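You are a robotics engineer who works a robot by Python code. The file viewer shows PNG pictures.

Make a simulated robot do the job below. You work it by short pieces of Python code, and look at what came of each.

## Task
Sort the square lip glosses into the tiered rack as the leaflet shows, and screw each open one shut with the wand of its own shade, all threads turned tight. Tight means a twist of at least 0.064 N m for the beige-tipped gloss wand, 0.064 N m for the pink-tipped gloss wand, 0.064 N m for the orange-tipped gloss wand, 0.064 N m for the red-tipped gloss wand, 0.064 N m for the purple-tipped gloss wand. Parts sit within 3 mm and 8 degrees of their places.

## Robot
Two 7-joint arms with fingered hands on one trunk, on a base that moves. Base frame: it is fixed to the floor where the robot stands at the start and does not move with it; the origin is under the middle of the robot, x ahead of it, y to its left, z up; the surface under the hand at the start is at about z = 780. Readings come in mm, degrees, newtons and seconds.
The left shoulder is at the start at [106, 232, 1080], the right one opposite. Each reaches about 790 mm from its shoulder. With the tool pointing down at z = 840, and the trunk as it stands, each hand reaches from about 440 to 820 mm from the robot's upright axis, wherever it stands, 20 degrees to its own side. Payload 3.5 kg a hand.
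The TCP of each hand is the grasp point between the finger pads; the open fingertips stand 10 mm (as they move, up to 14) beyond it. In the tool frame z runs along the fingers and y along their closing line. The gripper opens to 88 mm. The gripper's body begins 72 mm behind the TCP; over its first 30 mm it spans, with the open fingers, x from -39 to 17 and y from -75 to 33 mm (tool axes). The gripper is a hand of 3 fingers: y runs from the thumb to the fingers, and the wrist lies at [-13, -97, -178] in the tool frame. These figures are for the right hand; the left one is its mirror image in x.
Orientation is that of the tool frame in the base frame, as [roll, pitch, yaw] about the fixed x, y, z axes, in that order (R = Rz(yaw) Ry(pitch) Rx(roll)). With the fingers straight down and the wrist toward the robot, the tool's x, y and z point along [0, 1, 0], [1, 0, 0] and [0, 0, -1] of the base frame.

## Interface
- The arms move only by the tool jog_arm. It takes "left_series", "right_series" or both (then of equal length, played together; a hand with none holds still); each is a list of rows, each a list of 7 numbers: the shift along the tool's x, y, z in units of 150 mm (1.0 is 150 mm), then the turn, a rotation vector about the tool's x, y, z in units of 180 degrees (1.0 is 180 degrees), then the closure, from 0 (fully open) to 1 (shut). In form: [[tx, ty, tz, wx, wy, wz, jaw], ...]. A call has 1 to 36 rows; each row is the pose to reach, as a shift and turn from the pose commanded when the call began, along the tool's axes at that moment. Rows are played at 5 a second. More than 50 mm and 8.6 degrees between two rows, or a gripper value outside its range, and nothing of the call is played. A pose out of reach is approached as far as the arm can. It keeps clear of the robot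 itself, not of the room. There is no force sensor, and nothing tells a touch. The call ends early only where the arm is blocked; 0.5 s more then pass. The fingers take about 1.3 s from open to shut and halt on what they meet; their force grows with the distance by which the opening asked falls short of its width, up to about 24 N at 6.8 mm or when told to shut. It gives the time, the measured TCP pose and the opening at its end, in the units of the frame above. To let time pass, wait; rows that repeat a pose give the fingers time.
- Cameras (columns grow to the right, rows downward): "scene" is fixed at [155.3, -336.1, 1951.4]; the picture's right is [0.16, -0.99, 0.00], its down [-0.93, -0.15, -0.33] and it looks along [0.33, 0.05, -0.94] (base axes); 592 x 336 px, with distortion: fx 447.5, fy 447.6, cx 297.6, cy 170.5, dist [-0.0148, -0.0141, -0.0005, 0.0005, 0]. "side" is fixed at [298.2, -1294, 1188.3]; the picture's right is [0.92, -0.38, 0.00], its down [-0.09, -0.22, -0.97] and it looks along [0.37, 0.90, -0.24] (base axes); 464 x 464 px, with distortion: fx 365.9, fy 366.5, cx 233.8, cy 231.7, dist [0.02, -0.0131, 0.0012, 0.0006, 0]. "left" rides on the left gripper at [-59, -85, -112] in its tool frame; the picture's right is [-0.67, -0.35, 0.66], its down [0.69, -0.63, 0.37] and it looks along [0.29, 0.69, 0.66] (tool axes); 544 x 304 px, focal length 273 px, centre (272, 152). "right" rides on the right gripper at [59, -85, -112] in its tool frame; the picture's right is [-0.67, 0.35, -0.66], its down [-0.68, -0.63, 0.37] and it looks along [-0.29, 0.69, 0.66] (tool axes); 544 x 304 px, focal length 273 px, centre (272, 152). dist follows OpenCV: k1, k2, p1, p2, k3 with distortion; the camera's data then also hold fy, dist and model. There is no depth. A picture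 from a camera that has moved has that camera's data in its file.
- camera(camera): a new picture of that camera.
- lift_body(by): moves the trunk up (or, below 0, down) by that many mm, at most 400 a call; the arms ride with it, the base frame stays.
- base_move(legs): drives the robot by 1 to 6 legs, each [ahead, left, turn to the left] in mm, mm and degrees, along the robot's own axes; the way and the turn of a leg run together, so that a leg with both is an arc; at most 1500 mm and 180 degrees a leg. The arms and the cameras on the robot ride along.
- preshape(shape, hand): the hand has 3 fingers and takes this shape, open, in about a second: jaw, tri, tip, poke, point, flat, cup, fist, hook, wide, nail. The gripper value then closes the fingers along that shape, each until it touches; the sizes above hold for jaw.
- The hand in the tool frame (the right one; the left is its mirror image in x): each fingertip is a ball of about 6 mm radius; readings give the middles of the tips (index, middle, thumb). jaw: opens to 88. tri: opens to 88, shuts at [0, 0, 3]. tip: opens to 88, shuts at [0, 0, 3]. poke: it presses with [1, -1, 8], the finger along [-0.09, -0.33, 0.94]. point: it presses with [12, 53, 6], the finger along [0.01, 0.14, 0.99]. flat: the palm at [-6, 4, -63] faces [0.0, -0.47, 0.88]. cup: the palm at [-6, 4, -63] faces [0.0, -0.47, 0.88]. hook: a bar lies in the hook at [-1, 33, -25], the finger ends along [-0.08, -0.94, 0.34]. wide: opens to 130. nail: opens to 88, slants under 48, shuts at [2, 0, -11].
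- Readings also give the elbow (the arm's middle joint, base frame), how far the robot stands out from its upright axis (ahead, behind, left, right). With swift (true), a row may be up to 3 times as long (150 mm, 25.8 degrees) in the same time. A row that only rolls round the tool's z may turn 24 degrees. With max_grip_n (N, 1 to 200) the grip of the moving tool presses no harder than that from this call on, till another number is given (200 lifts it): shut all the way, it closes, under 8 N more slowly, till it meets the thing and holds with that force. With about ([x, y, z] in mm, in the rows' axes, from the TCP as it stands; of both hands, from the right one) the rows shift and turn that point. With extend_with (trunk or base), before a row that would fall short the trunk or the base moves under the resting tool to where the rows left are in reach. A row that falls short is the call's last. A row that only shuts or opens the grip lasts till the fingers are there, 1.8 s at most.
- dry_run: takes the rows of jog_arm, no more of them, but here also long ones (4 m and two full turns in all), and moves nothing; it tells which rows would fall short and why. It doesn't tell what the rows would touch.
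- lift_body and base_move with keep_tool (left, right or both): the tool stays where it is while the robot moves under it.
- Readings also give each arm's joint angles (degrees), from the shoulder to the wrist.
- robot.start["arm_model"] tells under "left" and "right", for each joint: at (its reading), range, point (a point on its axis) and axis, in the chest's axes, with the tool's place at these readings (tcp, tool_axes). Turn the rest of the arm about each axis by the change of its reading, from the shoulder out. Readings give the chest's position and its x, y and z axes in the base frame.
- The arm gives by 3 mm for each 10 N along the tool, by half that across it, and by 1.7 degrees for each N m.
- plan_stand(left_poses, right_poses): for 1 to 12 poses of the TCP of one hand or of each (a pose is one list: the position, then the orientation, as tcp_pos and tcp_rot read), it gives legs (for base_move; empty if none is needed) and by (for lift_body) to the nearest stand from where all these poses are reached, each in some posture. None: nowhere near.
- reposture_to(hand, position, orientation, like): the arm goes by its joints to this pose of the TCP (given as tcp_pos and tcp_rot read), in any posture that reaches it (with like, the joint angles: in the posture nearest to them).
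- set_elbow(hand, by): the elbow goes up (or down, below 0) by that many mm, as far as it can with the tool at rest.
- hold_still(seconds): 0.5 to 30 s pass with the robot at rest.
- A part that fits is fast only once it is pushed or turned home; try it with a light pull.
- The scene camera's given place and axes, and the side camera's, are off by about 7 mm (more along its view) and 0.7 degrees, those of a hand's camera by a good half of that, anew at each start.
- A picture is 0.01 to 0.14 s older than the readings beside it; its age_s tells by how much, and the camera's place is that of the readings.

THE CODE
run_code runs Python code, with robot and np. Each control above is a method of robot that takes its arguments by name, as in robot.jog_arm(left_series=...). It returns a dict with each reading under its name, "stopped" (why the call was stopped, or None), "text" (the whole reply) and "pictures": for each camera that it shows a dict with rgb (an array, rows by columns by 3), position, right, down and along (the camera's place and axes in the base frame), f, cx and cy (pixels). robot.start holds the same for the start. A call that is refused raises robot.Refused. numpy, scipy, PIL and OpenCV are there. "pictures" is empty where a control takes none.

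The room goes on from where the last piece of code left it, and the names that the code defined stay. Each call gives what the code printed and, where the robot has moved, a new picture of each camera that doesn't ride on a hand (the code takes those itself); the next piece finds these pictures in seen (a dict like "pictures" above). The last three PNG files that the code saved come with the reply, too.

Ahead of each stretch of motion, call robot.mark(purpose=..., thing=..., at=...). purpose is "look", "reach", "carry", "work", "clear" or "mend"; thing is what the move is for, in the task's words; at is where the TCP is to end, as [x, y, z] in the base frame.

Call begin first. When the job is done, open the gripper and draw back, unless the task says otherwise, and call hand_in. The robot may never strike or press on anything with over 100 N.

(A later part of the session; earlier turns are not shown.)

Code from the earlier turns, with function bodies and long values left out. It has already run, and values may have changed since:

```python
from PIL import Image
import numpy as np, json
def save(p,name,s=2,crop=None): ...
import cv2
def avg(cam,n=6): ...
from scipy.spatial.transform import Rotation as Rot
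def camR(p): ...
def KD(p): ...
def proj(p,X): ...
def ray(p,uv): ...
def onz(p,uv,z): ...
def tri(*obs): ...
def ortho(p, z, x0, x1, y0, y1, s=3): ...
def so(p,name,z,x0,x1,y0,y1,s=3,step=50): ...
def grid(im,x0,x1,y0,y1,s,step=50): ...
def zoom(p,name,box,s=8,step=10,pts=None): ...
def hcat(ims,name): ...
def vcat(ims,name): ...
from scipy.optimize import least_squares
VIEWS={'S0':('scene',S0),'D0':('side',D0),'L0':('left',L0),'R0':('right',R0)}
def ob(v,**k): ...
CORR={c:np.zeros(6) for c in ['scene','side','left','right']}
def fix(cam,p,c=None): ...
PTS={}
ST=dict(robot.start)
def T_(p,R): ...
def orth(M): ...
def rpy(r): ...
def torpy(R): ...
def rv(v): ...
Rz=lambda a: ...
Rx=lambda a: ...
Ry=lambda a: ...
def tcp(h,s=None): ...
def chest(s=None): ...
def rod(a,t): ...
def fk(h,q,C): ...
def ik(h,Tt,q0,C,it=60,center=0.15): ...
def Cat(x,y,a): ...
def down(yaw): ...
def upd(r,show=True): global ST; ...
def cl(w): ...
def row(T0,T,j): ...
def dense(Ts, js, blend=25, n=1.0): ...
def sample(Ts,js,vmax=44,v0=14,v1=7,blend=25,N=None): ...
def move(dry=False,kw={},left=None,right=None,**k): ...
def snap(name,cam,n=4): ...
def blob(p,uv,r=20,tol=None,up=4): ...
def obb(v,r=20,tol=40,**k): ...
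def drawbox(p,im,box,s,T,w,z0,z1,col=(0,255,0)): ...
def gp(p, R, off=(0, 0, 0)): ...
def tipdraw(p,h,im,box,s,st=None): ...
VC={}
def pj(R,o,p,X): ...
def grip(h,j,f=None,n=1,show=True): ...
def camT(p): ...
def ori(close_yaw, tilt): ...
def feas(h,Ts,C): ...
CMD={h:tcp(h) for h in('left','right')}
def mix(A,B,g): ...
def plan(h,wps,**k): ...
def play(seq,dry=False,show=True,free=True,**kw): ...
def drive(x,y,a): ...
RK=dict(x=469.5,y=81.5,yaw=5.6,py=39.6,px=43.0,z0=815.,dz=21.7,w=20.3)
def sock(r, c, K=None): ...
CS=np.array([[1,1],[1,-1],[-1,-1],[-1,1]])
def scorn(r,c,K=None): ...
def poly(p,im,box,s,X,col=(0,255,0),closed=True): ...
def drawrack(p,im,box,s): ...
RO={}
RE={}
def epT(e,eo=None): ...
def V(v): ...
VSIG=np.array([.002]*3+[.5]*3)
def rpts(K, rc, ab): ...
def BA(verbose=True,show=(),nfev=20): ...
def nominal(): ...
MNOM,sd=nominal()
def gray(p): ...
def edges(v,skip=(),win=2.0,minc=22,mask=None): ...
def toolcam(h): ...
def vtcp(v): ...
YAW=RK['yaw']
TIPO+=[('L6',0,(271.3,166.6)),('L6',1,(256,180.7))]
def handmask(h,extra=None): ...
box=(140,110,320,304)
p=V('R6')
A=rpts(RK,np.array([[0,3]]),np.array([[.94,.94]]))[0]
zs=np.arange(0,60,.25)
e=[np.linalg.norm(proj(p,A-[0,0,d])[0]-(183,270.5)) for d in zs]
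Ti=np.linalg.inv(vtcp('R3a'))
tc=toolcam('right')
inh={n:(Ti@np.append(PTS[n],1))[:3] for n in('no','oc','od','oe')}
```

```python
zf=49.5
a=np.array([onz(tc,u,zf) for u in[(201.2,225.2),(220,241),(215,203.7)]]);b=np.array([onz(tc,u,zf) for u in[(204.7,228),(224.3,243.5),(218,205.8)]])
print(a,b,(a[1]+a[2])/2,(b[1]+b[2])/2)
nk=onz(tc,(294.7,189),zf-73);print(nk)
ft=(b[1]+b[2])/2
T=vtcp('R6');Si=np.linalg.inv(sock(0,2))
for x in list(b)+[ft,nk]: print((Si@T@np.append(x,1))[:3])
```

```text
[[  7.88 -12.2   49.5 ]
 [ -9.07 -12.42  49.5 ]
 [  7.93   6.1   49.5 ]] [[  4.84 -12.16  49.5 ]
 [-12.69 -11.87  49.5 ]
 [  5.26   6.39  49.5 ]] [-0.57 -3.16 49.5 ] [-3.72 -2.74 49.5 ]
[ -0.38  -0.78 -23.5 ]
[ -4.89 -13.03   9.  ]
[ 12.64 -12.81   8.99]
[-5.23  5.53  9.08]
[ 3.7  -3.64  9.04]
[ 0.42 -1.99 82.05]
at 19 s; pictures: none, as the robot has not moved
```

```python
def frame(o,z,x):
    z=np.array(z,float)/np.linalg.norm(z);x=np.array(x,float);x=x-z*(x@z);x/=np.linalg.norm(x);return T_(o,np.array([x,np.cross(z,x),z]).T)
def aim(h,H,G,Tv,sym=4):
    # H: part in tool frame, G: wanted part pose (turned by quarter turns to the nearest), Tv: seen TCP pose -> pose to command
    cur=Tv@H;best=None
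    for k in range(sym):
        Gk=G@T_([0,0,0],Rz(360/sym*k));a=Rot.from_matrix(Gk[:3,:3].T@cur[:3,:3]).magnitude()
        if best is None or a<best[0]:best=(a,Gk)
    Td=best[1]@np.linalg.inv(H);C=CMD[h]
    return T_(C[:3,3]+Td[:3,3]-Tv[:3,3],Td[:3,:3]@Tv[:3,:3].T@C[:3,:3])
def up(T,d): 
    T=T.copy();T[:3,3]+=(np.array([0,0,d]) if np.isscalar(d) else np.array(d,float));return T
H=frame(ft,nk-ft,b[2]-b[0])
G=aim('right',H,up(sock(0,2),2.5),vtcp('R6'));print(G[:3,3],torpy(G[:3,:3]))
move(right=[G],kw=dict(free=False))
def locate(v,mask=None,win=2.5,skip=(),it=3,show=True):
    # refine this one view's pose on the rack's socket edges
    cam,p=VIEWS[v];R,o=camR(p),np.array(p['position'],float)
    d=VC.get(v,np.zeros(6))
    for i in range(it):
        VC[v]=d;re=edges(v,skip,win=(win+2 if i==0 else win),mask=mask)
        if len(re)<6: print('few edges',len(re));return
        rc=np.array([e[:2] for e in re]);XA=rpts(RK,rc,np.array([CS[e[2]] for e in re]));XB=rpts(RK,rc,np.array([CS[(e[2]+1)%4] for e in re]));U=np.array([e[3] for e in re])
        def f(d):
            c=CORR[cam]+d;R2=R@Rot.from_rotvec(c[:3]).as_matrix();o2=o+R@c[3:]
            A=pj(R2,o2,p,XA);B=pj(R2,o2,p,XB);t=B-A;t/=np.linalg.norm(t,axis=1)[:,None];w=U-A
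            return np.concatenate([(t[:,0]*w[:,1]-t[:,1]*w[:,0])/.6,d/VSIG])
        s=least_squares(f,d,loss='soft_l1',x_scale=VSIG);d=s.x
    VC[v]=d;RE[v]=re
    if show: print(v,'edges',len(re),'rms',round(float(np.sqrt((f(d)[:-6]**2).mean())*.6),2),'d',np.degrees(d[:3]),d[3:],'tcp',vtcp(v)[:3,3])
snap('R7','right');locate('R7',handmask('right'))
box=(185,170,305,260);Image.fromarray(drawrack(V('R7'),zoom(V('R7'),None,box,10),box,10)).save('a.png')
```

```text
[420.69  71.24 866.  ] [ 178.62   -2.58 -175.71]
right t 20.1 n 2 pos [420.8  70.1 866.9] err [ 0.11 -1.14  0.9 ] [-0.08  0.01  0.01] w 11.3 q [ 70.  31. -42. 102. 107. -93.  12.] elb [ 353. -278.  938.]
R7 edges 19 rms 0.63 d [-0.01 -0.02 -0.08] [ 0.16 -0.    1.14] tcp [421.2   70.93 867.15]
at 20 s; pictures: scene, side, a.png
```

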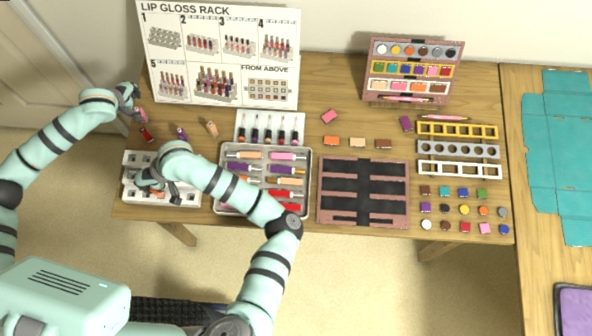

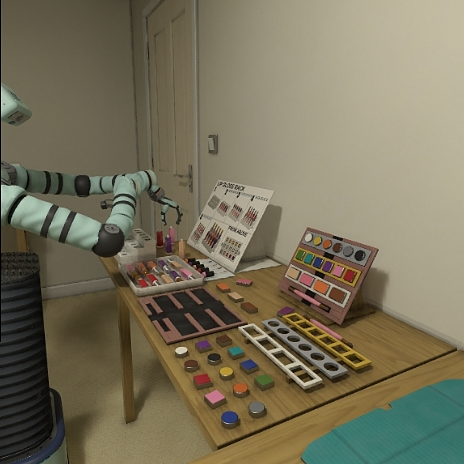

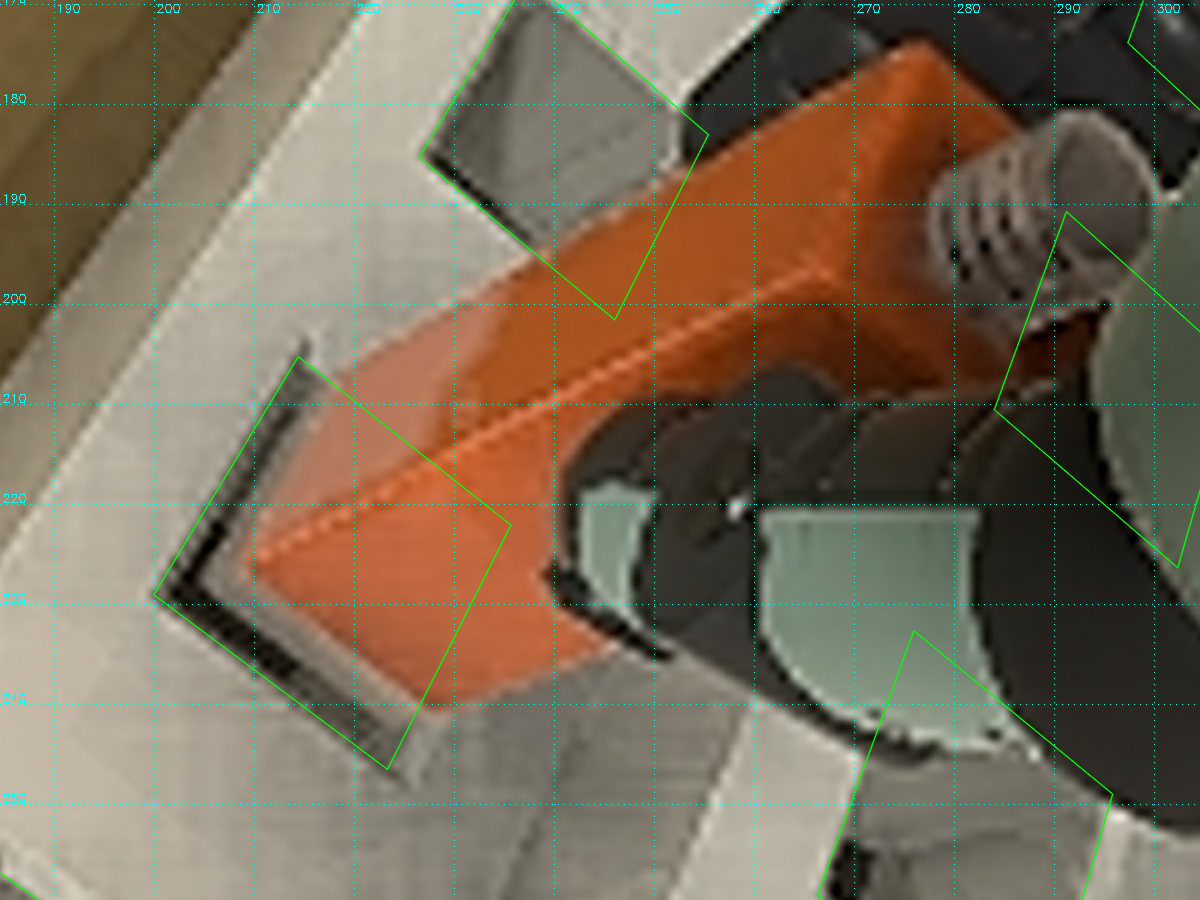

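```python
b=np.array([onz(tc,u,zf) for u in[(204,227.2),(223.8,242.6),(217.2,205)]]);ft=(b[1]+b[2])/2;nk=onz(tc,(294.5,188.2),zf-73)
H=frame(ft,nk-ft,b[2]-b[0]);print((Si@vtcp('R7')@H)[:3])
G=aim('right',H,up(sock(0,2),0),vtcp('R7'))
move(right=[G,up(G,-24)],vmax=10,v0=4,v1=4,blend=1,kw=dict(free=False))
snap('R8','right');locate('R8',handmask('right'))
box=(185,170,305,260);Image.fromarray(drawrack(V('R8'),zoom(V('R8'),None,box,8),box,8)).save('a.png');print(ST['right_fingertips'])
```

```text
[[-0.01 -1.    0.01 -0.85]
 [ 1.   -0.01  0.   -0.13]
 [-0.    0.01  1.    3.76]]
right t 21.4 n 4 pos [421.6  70.7 837. ] err [ 0.36 -0.52 -1.25] [-0.23 -0.15  0.25] w 11.4 q [ 66.  29. -41. 102. 102. -92.   9.] elb [ 342. -283.  915.]
R8 edges 16 rms 0.46 d [ 0.04  0.04 -0.03] [ 0.54 -0.19  0.27] tcp [421.76  70.6  837.26]
[[4.7, 10.4, 3.3], [-8.8, 10.2, 2.1], [-0.7, -15.2, 2.3]]
at 21 s; pictures: scene, side, a.png
```

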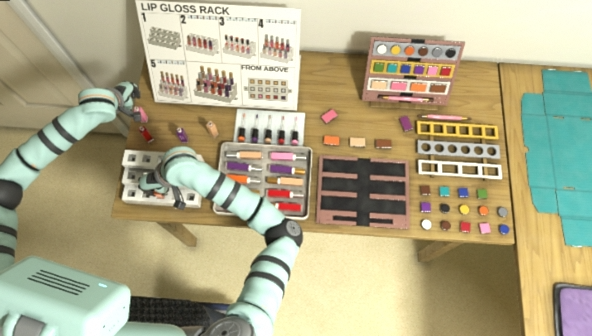

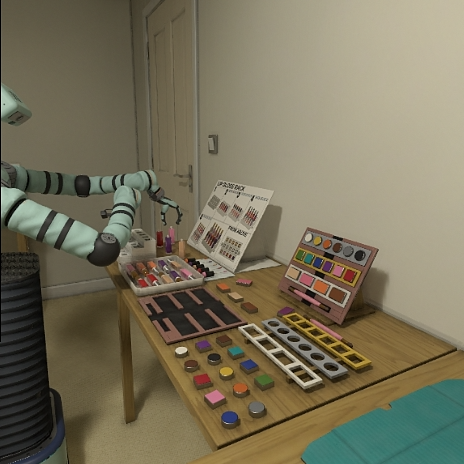

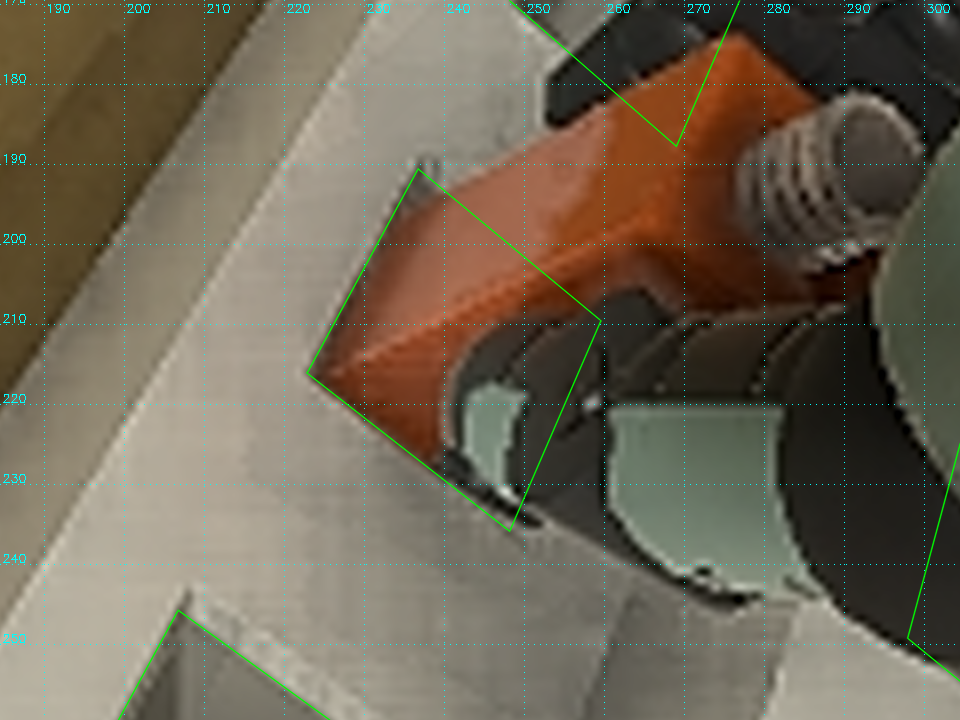

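```python
robot.mark(purpose='clear',thing='orange open gloss',at=[480,-190,960])
grip('right',cl(32))
snap('R9','right');locate('R9',handmask('right'))
box=(185,170,305,260);a=drawrack(V('R9'),zoom(V('R9'),None,box,7),box,7)
# pink bottle from the left camera
p=V('L6');box=(275,185,375,260);b=zoom(p,None,box,9);pk=PTS['npk'];drawbox(p,b,box,9,T_([pk[0],pk[1],0],Rz(8)),17.6,780.5,845)
hcat([a,b],'a.png')
P=np.array([onz(p,u,780.5) for u in[(347,249),(364.2,234.5),(350.5,216)]]);d=np.diff(P,axis=0);print(P,(P[0]+P[2])/2,pk,np.linalg.norm(d,axis=1),np.degrees(np.arctan2(d[:,1],d[:,0]))%90)
```

```text
right w 31.8 [[4.9, 22.2, 4.4], [-9.1, 22.2, 2.8], [-0.1, -22.7, 1.9]] [421.4  68.6 837.4] None
R9 edges 18 rms 0.72 d [0.14 0.11 0.01] [ 1.19 -0.72  1.6 ] tcp [421.9   69.33 837.94]
[[635.62 197.57 780.5 ]
 [638.77 180.   780.5 ]
 [656.55 183.14 780.5 ]] [646.08 190.35 780.5 ] [645.67 189.25 854.12] [17.85 18.06] [10.17 10.03]
at 23 s; pictures: scene, side, a.png
```

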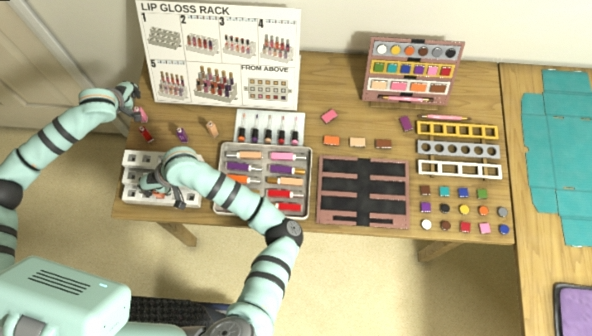

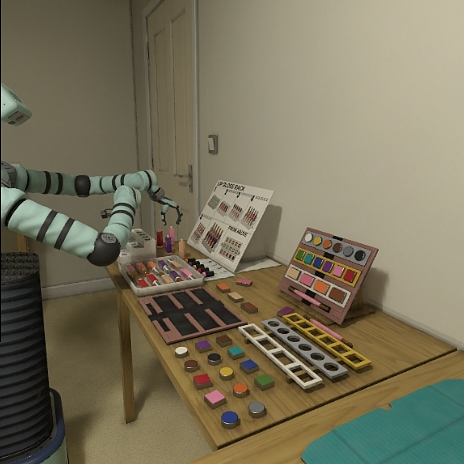

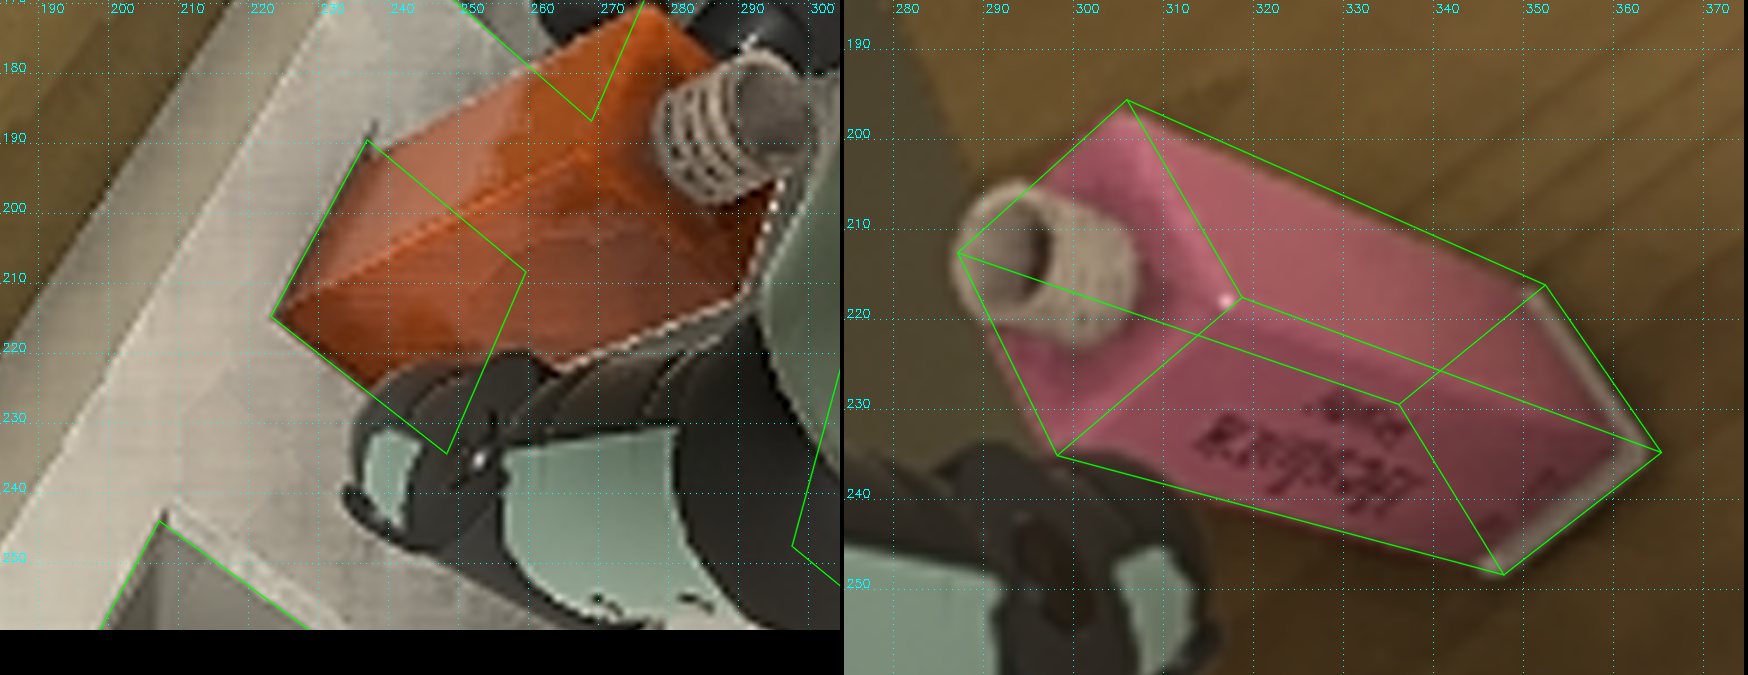

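```python
ZT=780.5
def offs(h,v,T):
    # pose to command so that the seen TCP gets to T
    Tv=vtcp(v);C=CMD[h];return T_(C[:3,3]+T[:3,3]-Tv[:3,3],T[:3,:3]@Tv[:3,:3].T@C[:3,:3])
T=CMD['right']
wr=[up(T,45),T_([440,0,940],down(92)),T_([480,-190,965],down(80))]
B=np.array([645.9,189.8,ZT+58.5])
G=offs('left','L6',gp(B,down(10),(2,-1,0)))
robot.mark(purpose='reach',thing='pink open gloss',at=G[:3,3].tolist())
move(right=wr,left=[(up(G,20),cl(36)),G])
snap('L7a','left')
grip('left',1.0,12)
snap('L7','left');snap('R10','right');locate('R10',handmask('right'))
ims=[]
for v in('L7a','L7'):
    p=V(v);box=(235,160,355,255);b=zoom(p,None,box,7);drawbox(p,b,box,7,T_([B[0],B[1],0],Rz(10)),17.6,ZT,ZT+64.5);ims.append(b)
hcat(ims,'a.png');save(V('R10'),'r.png')
```

```text
left t 25.8 n 11 pos [647.6 187.  839.6] err [-0.16 -0.63  0.07] [ 0.05 -0.29  0.08] w 36.7 q [ 83.  37. -56.  71.  68. -85.  79.] elb [ 308.  349. 1003.]
right t 25.8 n 11 pos [ 480.1 -189.2  965.8] err [0.1 0.8 0.8] [-0.02 -0.1   0.4 ] w 32.9 q [  60.   69.  -18.  106.  136. -103.    4.] elb [ 280. -459. 1018.]
left w 13.9 [[-4.7, 12.1, 3.3], [8.0, 10.6, 2.3], [-0.4, -15.3, 1.5]] [647.6 187.1 839.7] None
R10 edges 100 rms 0.38 d [-0.05  0.01  0.02] [ 0.16  0.05 -0.06] tcp [ 480.33 -190.82  965.17]
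at 27 s; pictures: scene, side, a.png, r.png
```

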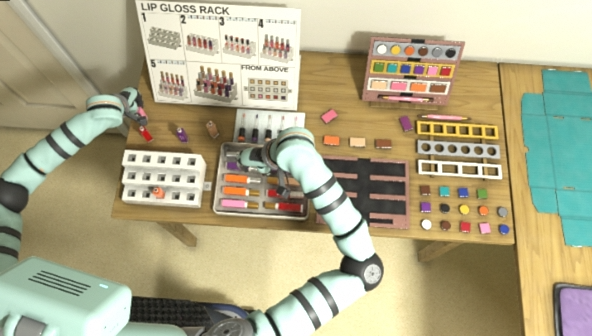

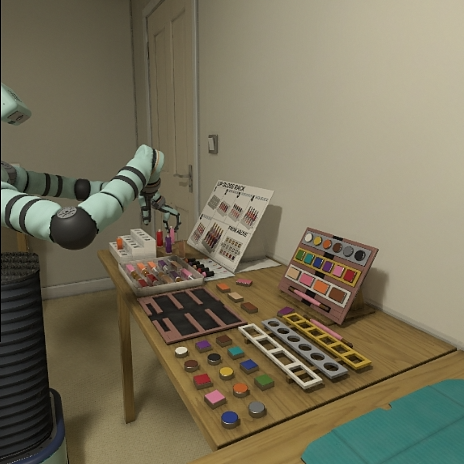

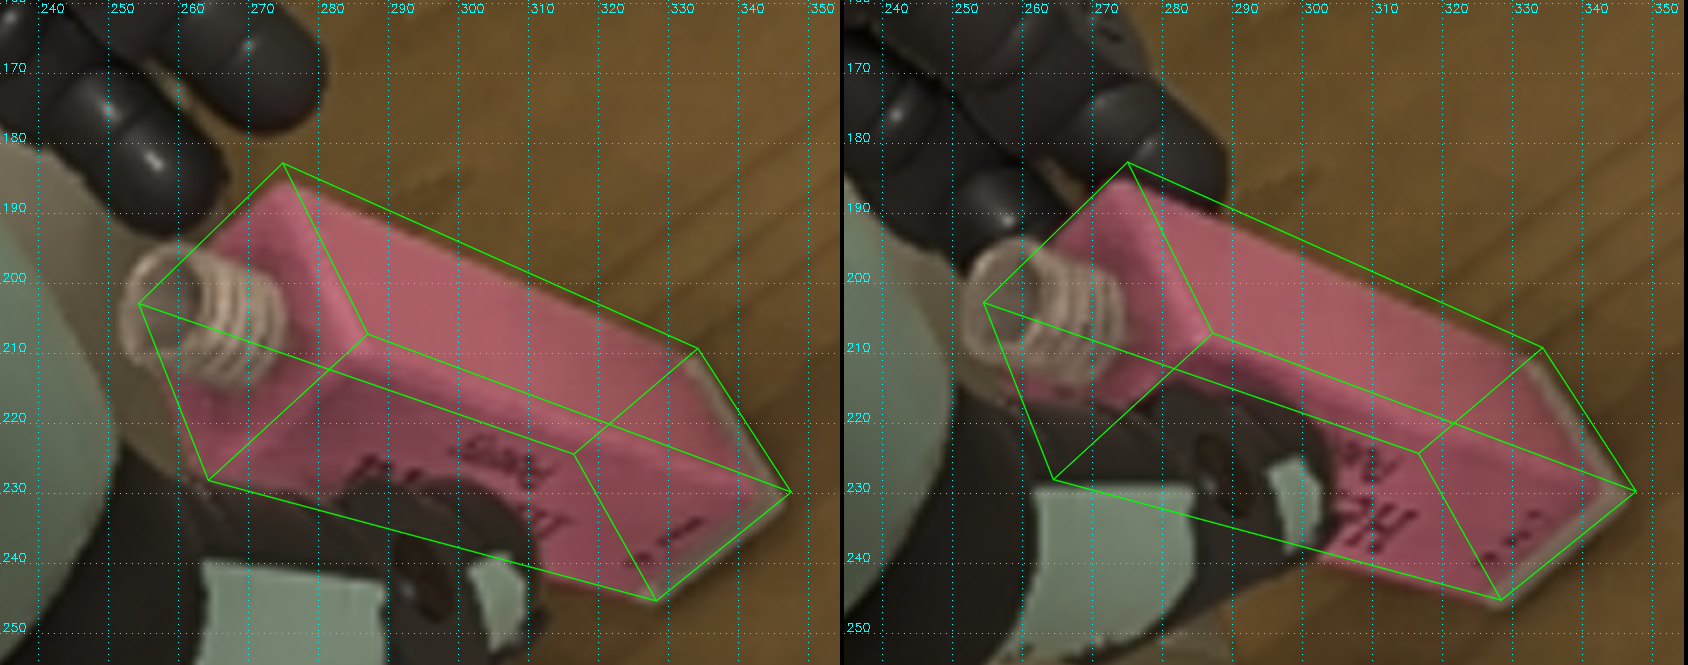

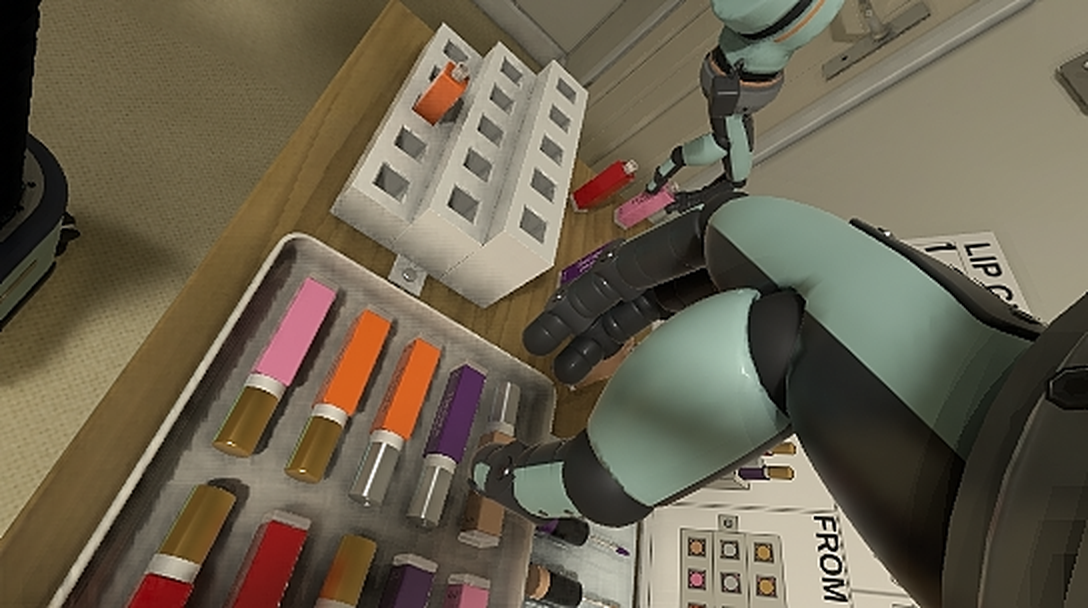

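```python
def inhand(h,oc,od,oe,neck,zf):
    tc=toolcam(h);b=np.array([onz(tc,u,zf) for u in(oc,od,oe)]);ft=(b[1]+b[2])/2;nk=onz(tc,neck,zf-73.3)
    e1=b[2]-b[0];e2=b[1]-b[0];x=e1/np.linalg.norm(e1)+np.cross([0,0,1],e2/np.linalg.norm(e2))*np.sign(np.cross(e2,e1)[2])
    print('foot',ft,'neck',nk,'sides',np.linalg.norm(e1).round(1),np.linalg.norm(e2).round(1),'yaw',np.degrees(np.arctan2(x[0],x[1])).round(1))
    return frame(ft,nk-ft,x)
zf=vtcp('L7')[2,3]-ZT;print(zf)
H=inhand('left',(346.3,230.5),(328.3,246),(332.3,209.7),(257.6,202.6),zf)
def carry_bottle(H,c,via=()):
    T=CMD['left'];G=(up(sock(0,c),7))@np.linalg.inv(H)
    G=min([up(sock(0,c),7)@T_([0,0,0],Rz(90*k))@np.linalg.inv(H) for k in range(4)],key=lambda A:Rot.from_matrix(A[:3,:3].T@down(YAW)).magnitude())
    zc=945
    w=[up(T,60),T_([T[0,3]-15,T[1,3],zc],T[:3,:3])]+list(via)+[T_([G[0,3]+15,G[1,3],zc],G[:3,:3]),up(G,35),G]
    return w
robot.mark(purpose='carry',thing='pink open gloss',at=up(sock(0,1),33)[:3,3].tolist())
move(left=carry_bottle(H,1))
def look_left(n,skip):
    snap(n,'left');locate(n,handmask('left'),skip=skip)
    box=(240,175,360,260);Image.fromarray(drawrack(V(n),zoom(V(n),None,box,10),box,10)).save('a.png')
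look_left('L8',[(0,2)]);save(V('L8'),'l.png',1.5)
```

```text
58.22260061132204
foot [ 2.92 -1.73 58.22] neck [  3.05  -1.89 -15.08] sides 18.1 16.9 yaw 1.5
left t 30.2 n 12 pos [418.2 109.5 879.5] err [-2.88  2.58  0.52] [-0.2  -0.03 -0.09] w 13.6 q [  86.   50.  -65.  129.   88. -118.  131.] elb [ 288.  401. 1040.]
L8 edges 75 rms 0.63 d [-0.03  0.01  0.04] [ 0.29  0.22 -2.54] tcp [418.25 108.46 879.4 ]
at 30 s; pictures: scene, side, a.png, l.png
```

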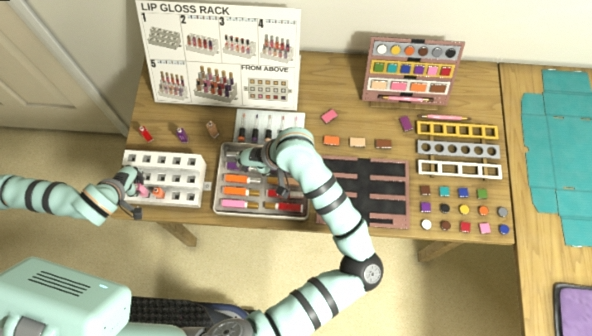

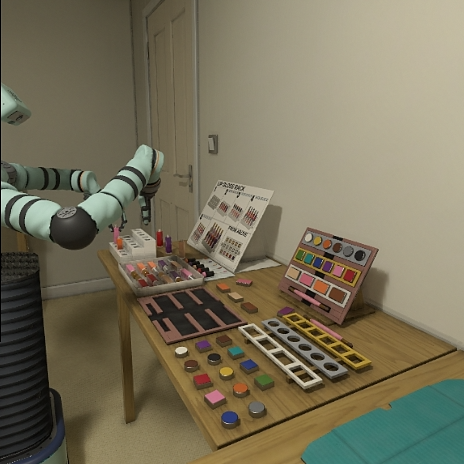

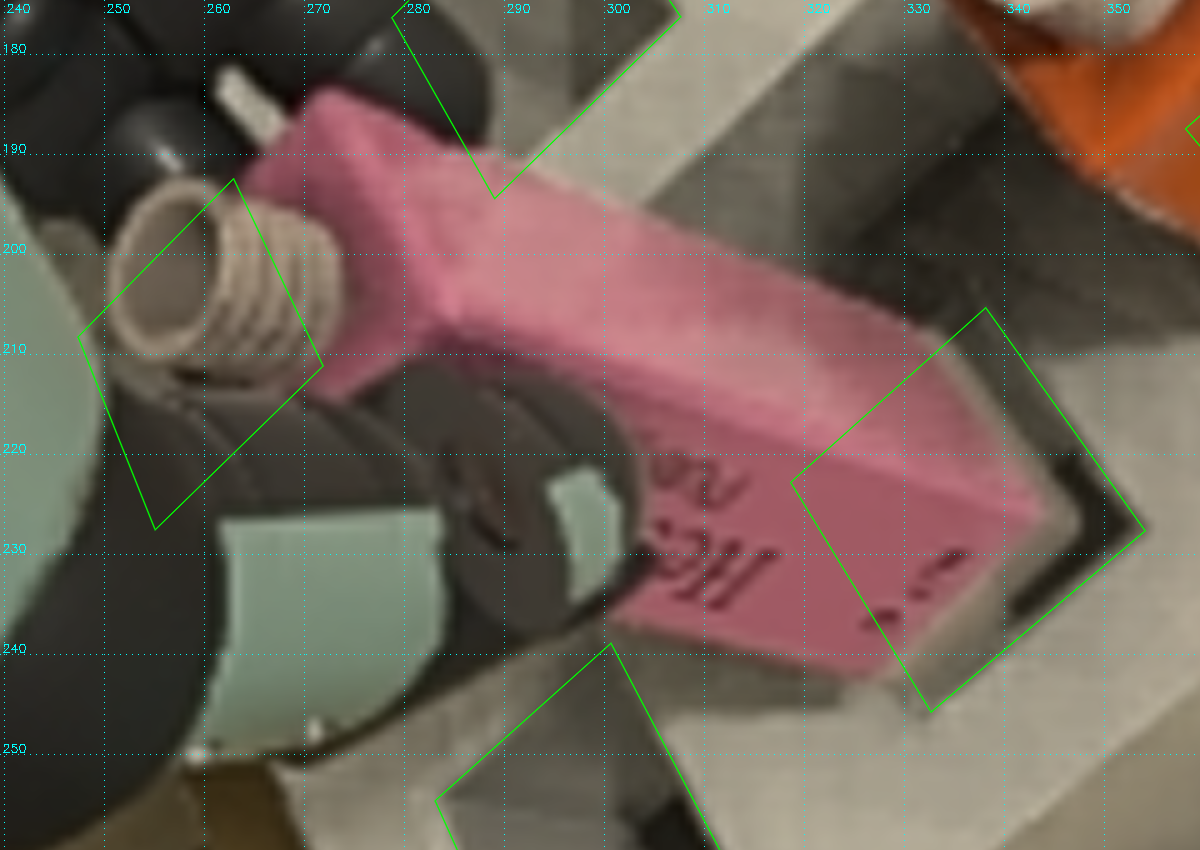

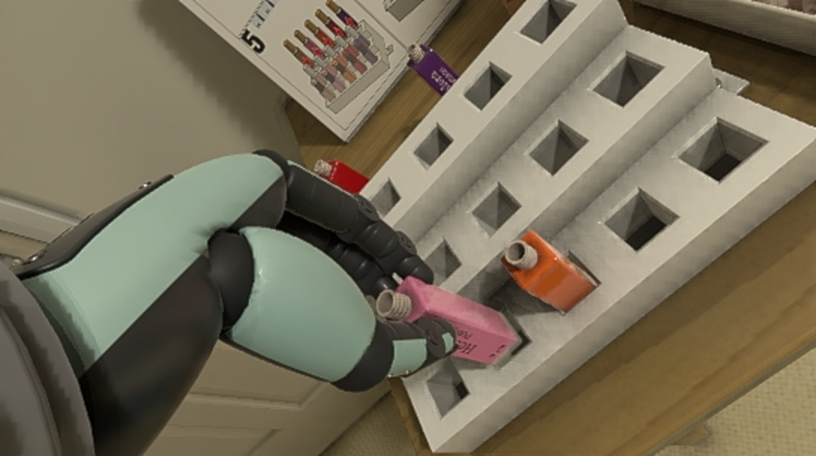

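```python
ob('L7a',npk=(257.8,203.0))
TIPO+=[('L7a',0,(272,169.7)),('L7a',1,(258.3,184.3))]
import time;t0=time.time()
BA(['L6','L7a','L8','R6','R7','R8','R10'],show=['nb','nu','nr','npk'],nfev=10);print(time.time()-t0)
zf=vtcp('L7')[2,3]-ZT
H=inhand('left',(348,227),(330,243.3),(333.8,207),(256.3,201.5),zf)
print((np.linalg.inv(sock(0,1))@vtcp('L8')@H)[:3],vtcp('L8')[:3,3],CMD['left'][:3,3])
```

```text
R6 d [-0.02  0.16 -0.01] [ 0.3  0.6 -0.6] corn 0.94 edge 27 0.6
L6 tips [[-1.8, -0.8], [-1.2, -0.7]] d [ 0.01 -0.04 -0.01] [-0.1  0.  -0. ] rms 0.1 []
R7 d [-0.07 -0.1  -0.09] [-0.2  0.1  0.7] edge 19 0.55
R8 d [ 0.01  0.01 -0.04] [ 0.1  0.1 -0.2] edge 16 0.43
L7a tips [[0.9, 0.2], [-0.3, -0.4]] d [ 0.08 -0.01  0.01] [-0.1 -0.7  0.1] rms 0.11 []
R10 d [-0.05  0.01  0.01] [ 0.2  0.1 -0.3] edge 100 0.37
L8 d [-0.01 -0.01 -0.01] [ 0.3  0.1 -1.5] edge 75 0.6
left [-0.22 -0.45 -0.02] [ 2.48 -1.26 -3.4 ]
right [0.36 0.2  0.06] [-0.76  2.07 -4.2 ]
{'x': 464.68, 'y': 73.35, 'yaw': 5.57, 'py': 40.07, 'px': 42.06, 'z0': 814.0, 'dz': 21.99, 'w': 20.41} {0: array([-1.18, -0.05,  0.  ]), 1: array([-0.16, -0.98,  0.11])}
nb [632.54 -23.77 853.8 ]
nu [600.56  55.28 854.03]
nr [588.02 157.82 854.19]
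npk [644.98 189.14 854.48]
2.895805835723877
foot [ 0.28 -1.65 58.22] neck [  2.94  -1.5  -15.08] sides 17.9 17.2 yaw 2.8
[[ 1.   -0.02  0.   -1.5 ]
 [ 0.02  1.    0.04 -0.2 ]
 [-0.   -0.04  1.    6.54]] [419.08 108.75 878.77] [420.36 107.57 879.11]
at 30 s; pictures: none, as the robot has not moved
```

```python
def shift(a,b,uv,r=9,s=8):
    A=gray(VIEWS[a][1]).astype(np.float32);B=gray(VIEWS[b][1]).astype(np.float32);u,v=int(uv[0]),int(uv[1])
    m=cv2.matchTemplate(B[v-r-s:v+r+s+1,u-r-s:u+r+s+1],A[v-r:v+r+1,u-r:u+r+1],cv2.TM_CCOEFF_NORMED)
    j,i=np.unravel_index(m.argmax(),m.shape);return np.array([i-s,j-s]),round(float(m.max()),2)
def insert(h,H,rc,v,depth=24.5):
    G=aim(h,H,up(sock(*rc),2),vtcp(v))
    move(**{h:[G,up(G,-2-depth)]},vmax=10,v0=4,v1=4,blend=1,kw=dict(free=False))
insert('left',H,(0,1),'L8')
look_left('L9',[(0,2),(0,1)]);sh=shift('L8','L9',(260,202));print(sh,(np.linalg.inv(sock(0,1))@vtcp('L9')@H)[:3,3])
def pregrasp(n,yaw):
    P=PTS[n];return gp([P[0],P[1],ZT+58.5],down(yaw),(2,-1.5,0))
def next_bottle(n,yaw,name,view):
    T=CMD['left'];G=pregrasp(n,yaw)
    robot.mark(purpose='reach',thing=name,at=G[:3,3].tolist())
    move(left=[up(T,40),(T_([T[0,3]+30,T[1,3],905],T[:3,:3]),cl(38)),T_([G[0,3]-25,G[1,3],905],G[:3,:3]),up(G,33)])
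    p=snap(view,'left');box=(275,185,375,260);b=zoom(p,None,box,9);drawbox(p,b,box,9,T_([PTS[n][0],PTS[n][1],0],Rz(yaw)),17.6,ZT,ZT+64.5);Image.fromarray(b).save('b.png')
if np.abs(sh[0]).max()<=2:
    robot.mark(purpose='clear',thing='pink open gloss',at=up(CMD['left'],40)[:3,3].tolist())
    grip('left',cl(29))
    next_bottle('nr',43-90,'red open gloss','L10')
```

```text
left t 31.5 n 5 pos [421.6 107.2 849. ] err [-0.26  1.55  0.98] [-0.14  0.06 -0.03] w 13.6 q [  83.   48.  -68.  127.   83. -117.  128.] elb [ 294.  394. 1020.]
L9 edges 58 rms 0.77 d [-0.08 -0.06 -0.04] [-0.32  0.57 -0.07] tcp [422.76 106.67 847.89]
(array([0, 0]), 0.83) [  1.96  -0.2  -24.28]
left w 28.3 [[-4.1, 19.5, 3.0], [10.0, 19.8, 3.7], [-0.4, -21.4, 3.1]] [420.8 107.3 848.3] None
left t 35.8 n 12 pos [585.7 155.9 870.3] err [-1.88  0.54 -1.7 ] [ 0.    0.14 -0.  ] w 37.2 q [ 76.  43. -42.  79.  98. -81.  13.] elb [288. 384. 994.]
at 36 s; pictures: scene, side, a.png, b.png
```

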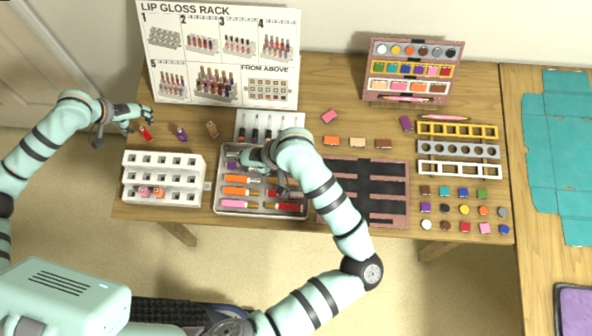

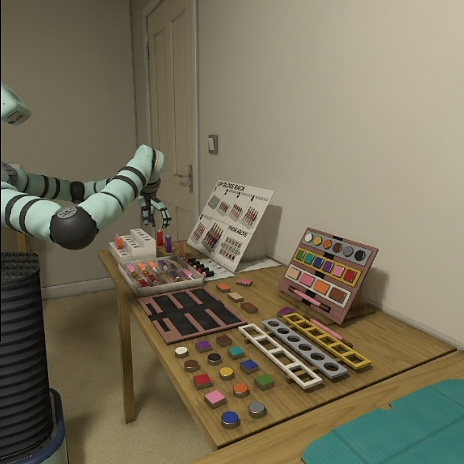

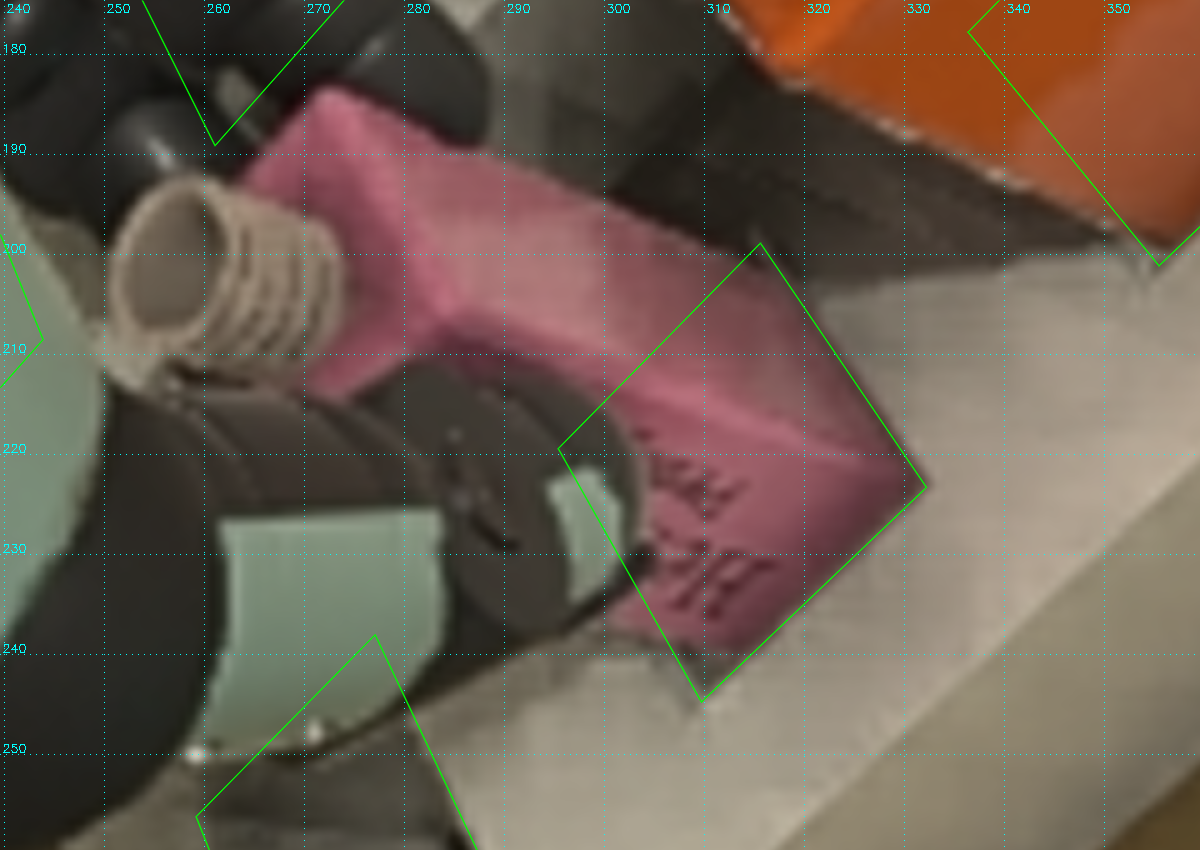

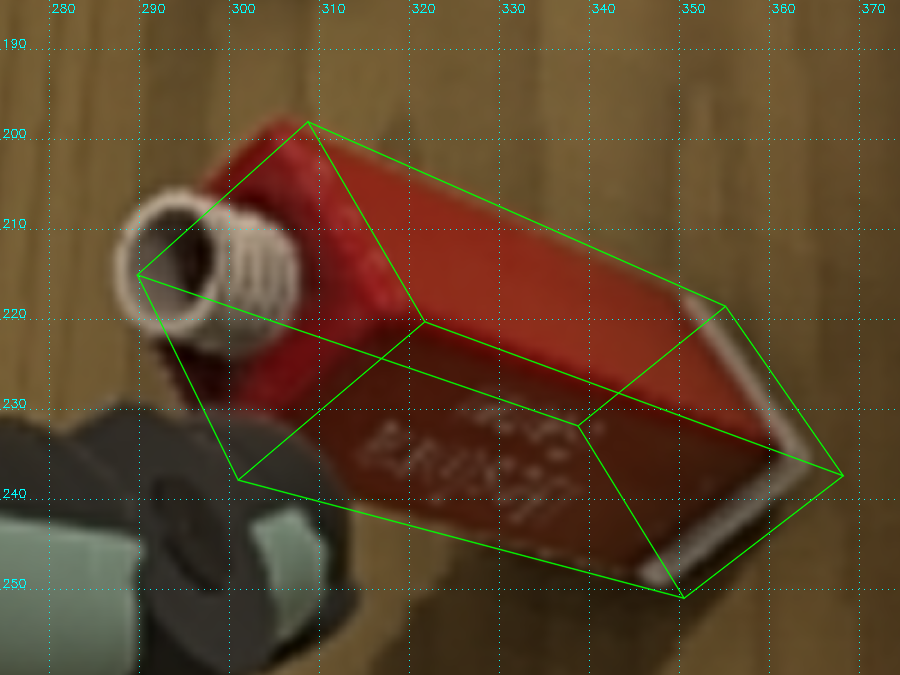

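```python
def take_bottle(v,oc,od,oe,neck,yaw,c,name,vn,skip,via=()):
    p=V(v);P=np.array([onz(p,u,ZT) for u in(od,oc,oe)]);d=np.diff(P,axis=0);N=onz(p,neck,ZT+73.5)
    ys=(np.degrees(np.arctan2(d[:,1],d[:,0]))-yaw+45)%90-45;cen=((P[0]+P[2])/2+N)/2;yaw+=ys.mean()
    print('base',(P[0]+P[2])/2,'neck',N,np.linalg.norm(d,axis=1),ys,yaw)
    G=offs('left',v,gp([cen[0],cen[1],ZT+58.5],down(yaw),(2,-1.5,0)))
    move(left=[(up(G,20),cl(34)),G],blend=6)
    grip('left',1.0,12)
    w=ST['left_grip_width']
    assert 10<w<19,w
    snap(vn+'g','left')
    H=frame([1.5,-1.5,58.5],[0,0,-1],[0,1,0])
    robot.mark(purpose='carry',thing=name,at=up(sock(0,c),33)[:3,3].tolist())
    move(left=carry_bottle(H,c,via))
    snap(vn,'left');locate(vn,handmask('left'),skip=skip)
    box=(245,180,360,255)
    vcat([zoom(V(vn+'g'),None,box,8),drawrack(V(vn),zoom(V(vn),None,box,8),box,8)],'a.png')
    return vtcp(vn+'g')[2,3]-ZT
zf=take_bottle('L10',(364.8,236),(347.5,250.3),(351.5,217),(293.5,213.7),-47,3,'red open gloss','L11',[(0,1),(0,2)]);print(zf)
```

```text
base [590.91 157.34 780.5 ] neck [590.23 157.56 854.  ] [17.86 18.16] [1.71 0.55] -45.86684600685358
left t 36.7 n 3 pos [589.6 154.9 839.5] err [ 0.65 -0.53  0.88] [ 0.05  0.25 -0.16] w 33.0 q [ 73.  41. -43.  78.  94. -77.  12.] elb [286. 379. 973.]
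left w 13.2 [[-4.6, 11.3, 2.5], [9.2, 12.0, 3.3], [-0.1, -16.1, 3.0]] [589.7 154.9 839.9] None
left t 41.1 n 13 pos [428.6  29.  879.5] err [ 0.25  0.97 -0.  ] [ 0.09  0.11 -0.17] w 11.1 q [  98.   36.  -75.  118.   91. -117.  140.] elb [ 329.  320. 1072.]
L11 edges 35 rms 0.45 d [ 0.06 -0.04  0.04] [-0.17 -0.12  0.42] tcp [429.36  29.66 878.69]
58.57273123842947
at 41 s; pictures: scene, side, a.png
```

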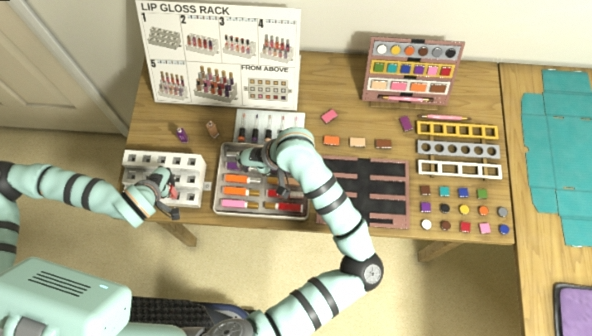

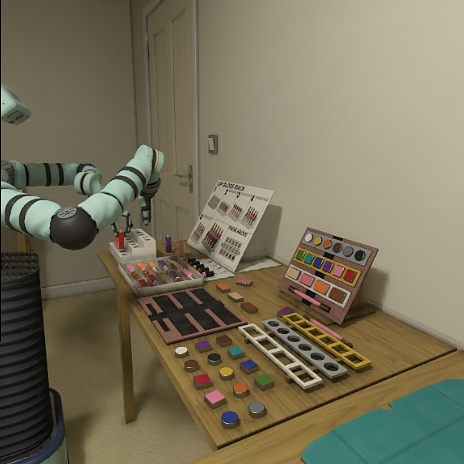

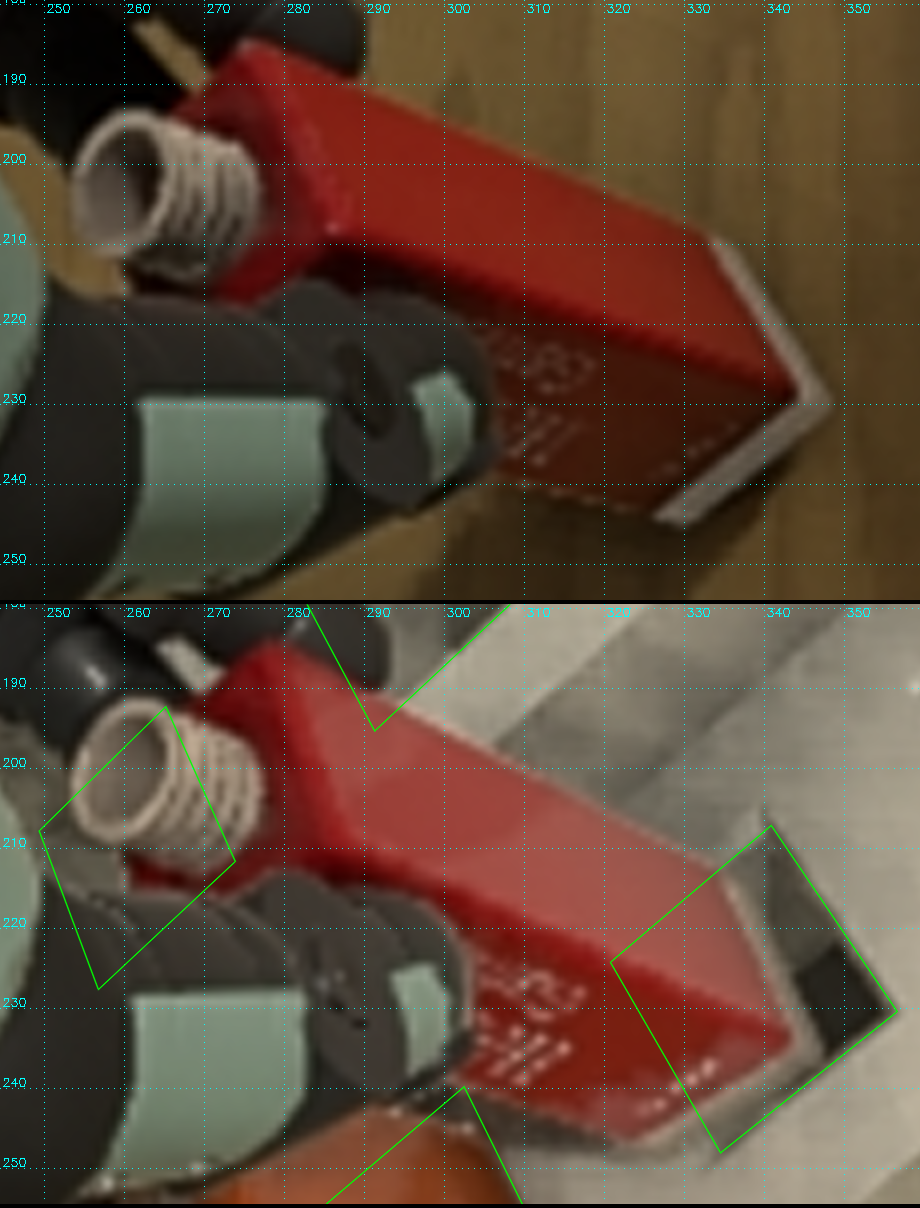

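```python
print(ST['left_fingertips'])
H0=inhand('left',(348.3,230),(330,245),(334.5,208.8),(259.7,202.2),zf)
H=inhand('left',(347.5,236),(326,248.2),(336.5,212.3),(259.7,200),zf)
print((np.linalg.inv(sock(0,3))@vtcp('L11')@H)[:3])
p=V('L11');box=(245,180,360,255);b=zoom(p,None,box,10,0);drawbox(p,b,box,10,vtcp('L11')@H,17.6,0,64.5);tipdraw(toolcam('left'),'left',b,box,10,dict(ST,left_tcp_pos=[0,0,0],left_tcp_rot=[0,0,0]));Image.fromarray(b).save('a.png')
```

```text
[[-6.1, 8.7, 4.4], [9.2, 12.0, 3.3], [1.1, -15.5, 2.8]]
foot [ 0.87 -2.65 58.57] neck [  1.37  -3.18 -14.73] sides 18.2 16.9 yaw 0.4
foot [ 2.84 -4.17 58.57] neck [  0.85  -2.09 -14.73] sides 18.2 18.1 yaw -8.2
[[ 0.99  0.15  0.03 -1.51]
 [-0.14  0.99 -0.03  3.01]
 [-0.03  0.03  1.    6.12]]
at 41 s; pictures: a.png
```

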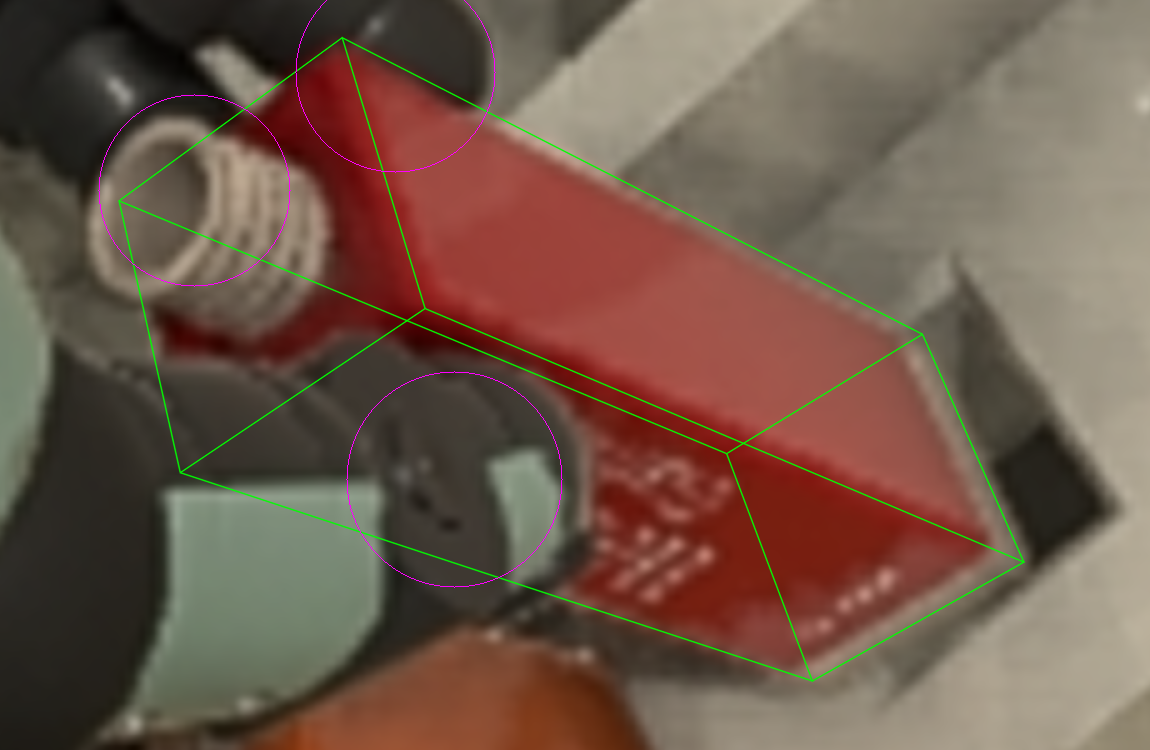

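```python
G=aim('left',H,up(sock(0,3),2.5),vtcp('L11'))
move(left=[G],kw=dict(free=False))
look_left('L12',[(0,1),(0,2)])
print(shift('L11','L12',(262,201)),shift('L11','L12',(330,235),7),ST['left_fingertips'])
print((np.linalg.inv(sock(0,3))@vtcp('L12')@H)[:3])
```

```text
left t 42.1 n 3 pos [430.3  26.2 876.4] err [ 1.81 -1.18  0.36] [-0.05  0.1  -0.34] w 11.3 q [ 100.   34.  -78.  117.   93. -121.  152.] elb [ 331.  308. 1082.]
L12 edges 35 rms 0.54 d [0.13 0.05 0.01] [ 0.29 -0.45  0.16] tcp [431.28  27.73 875.08]
(array([0, 1]), 0.88) (array([-6, -2]), 0.77) [[-5.6, 9.0, 4.1], [9.2, 12.0, 3.3], [1.1, -15.5, 2.8]]
[[ 1.    0.   -0.    1.86]
 [-0.    1.    0.   -1.35]
 [ 0.   -0.    1.    2.34]]
at 42 s; pictures: scene, side, a.png
```

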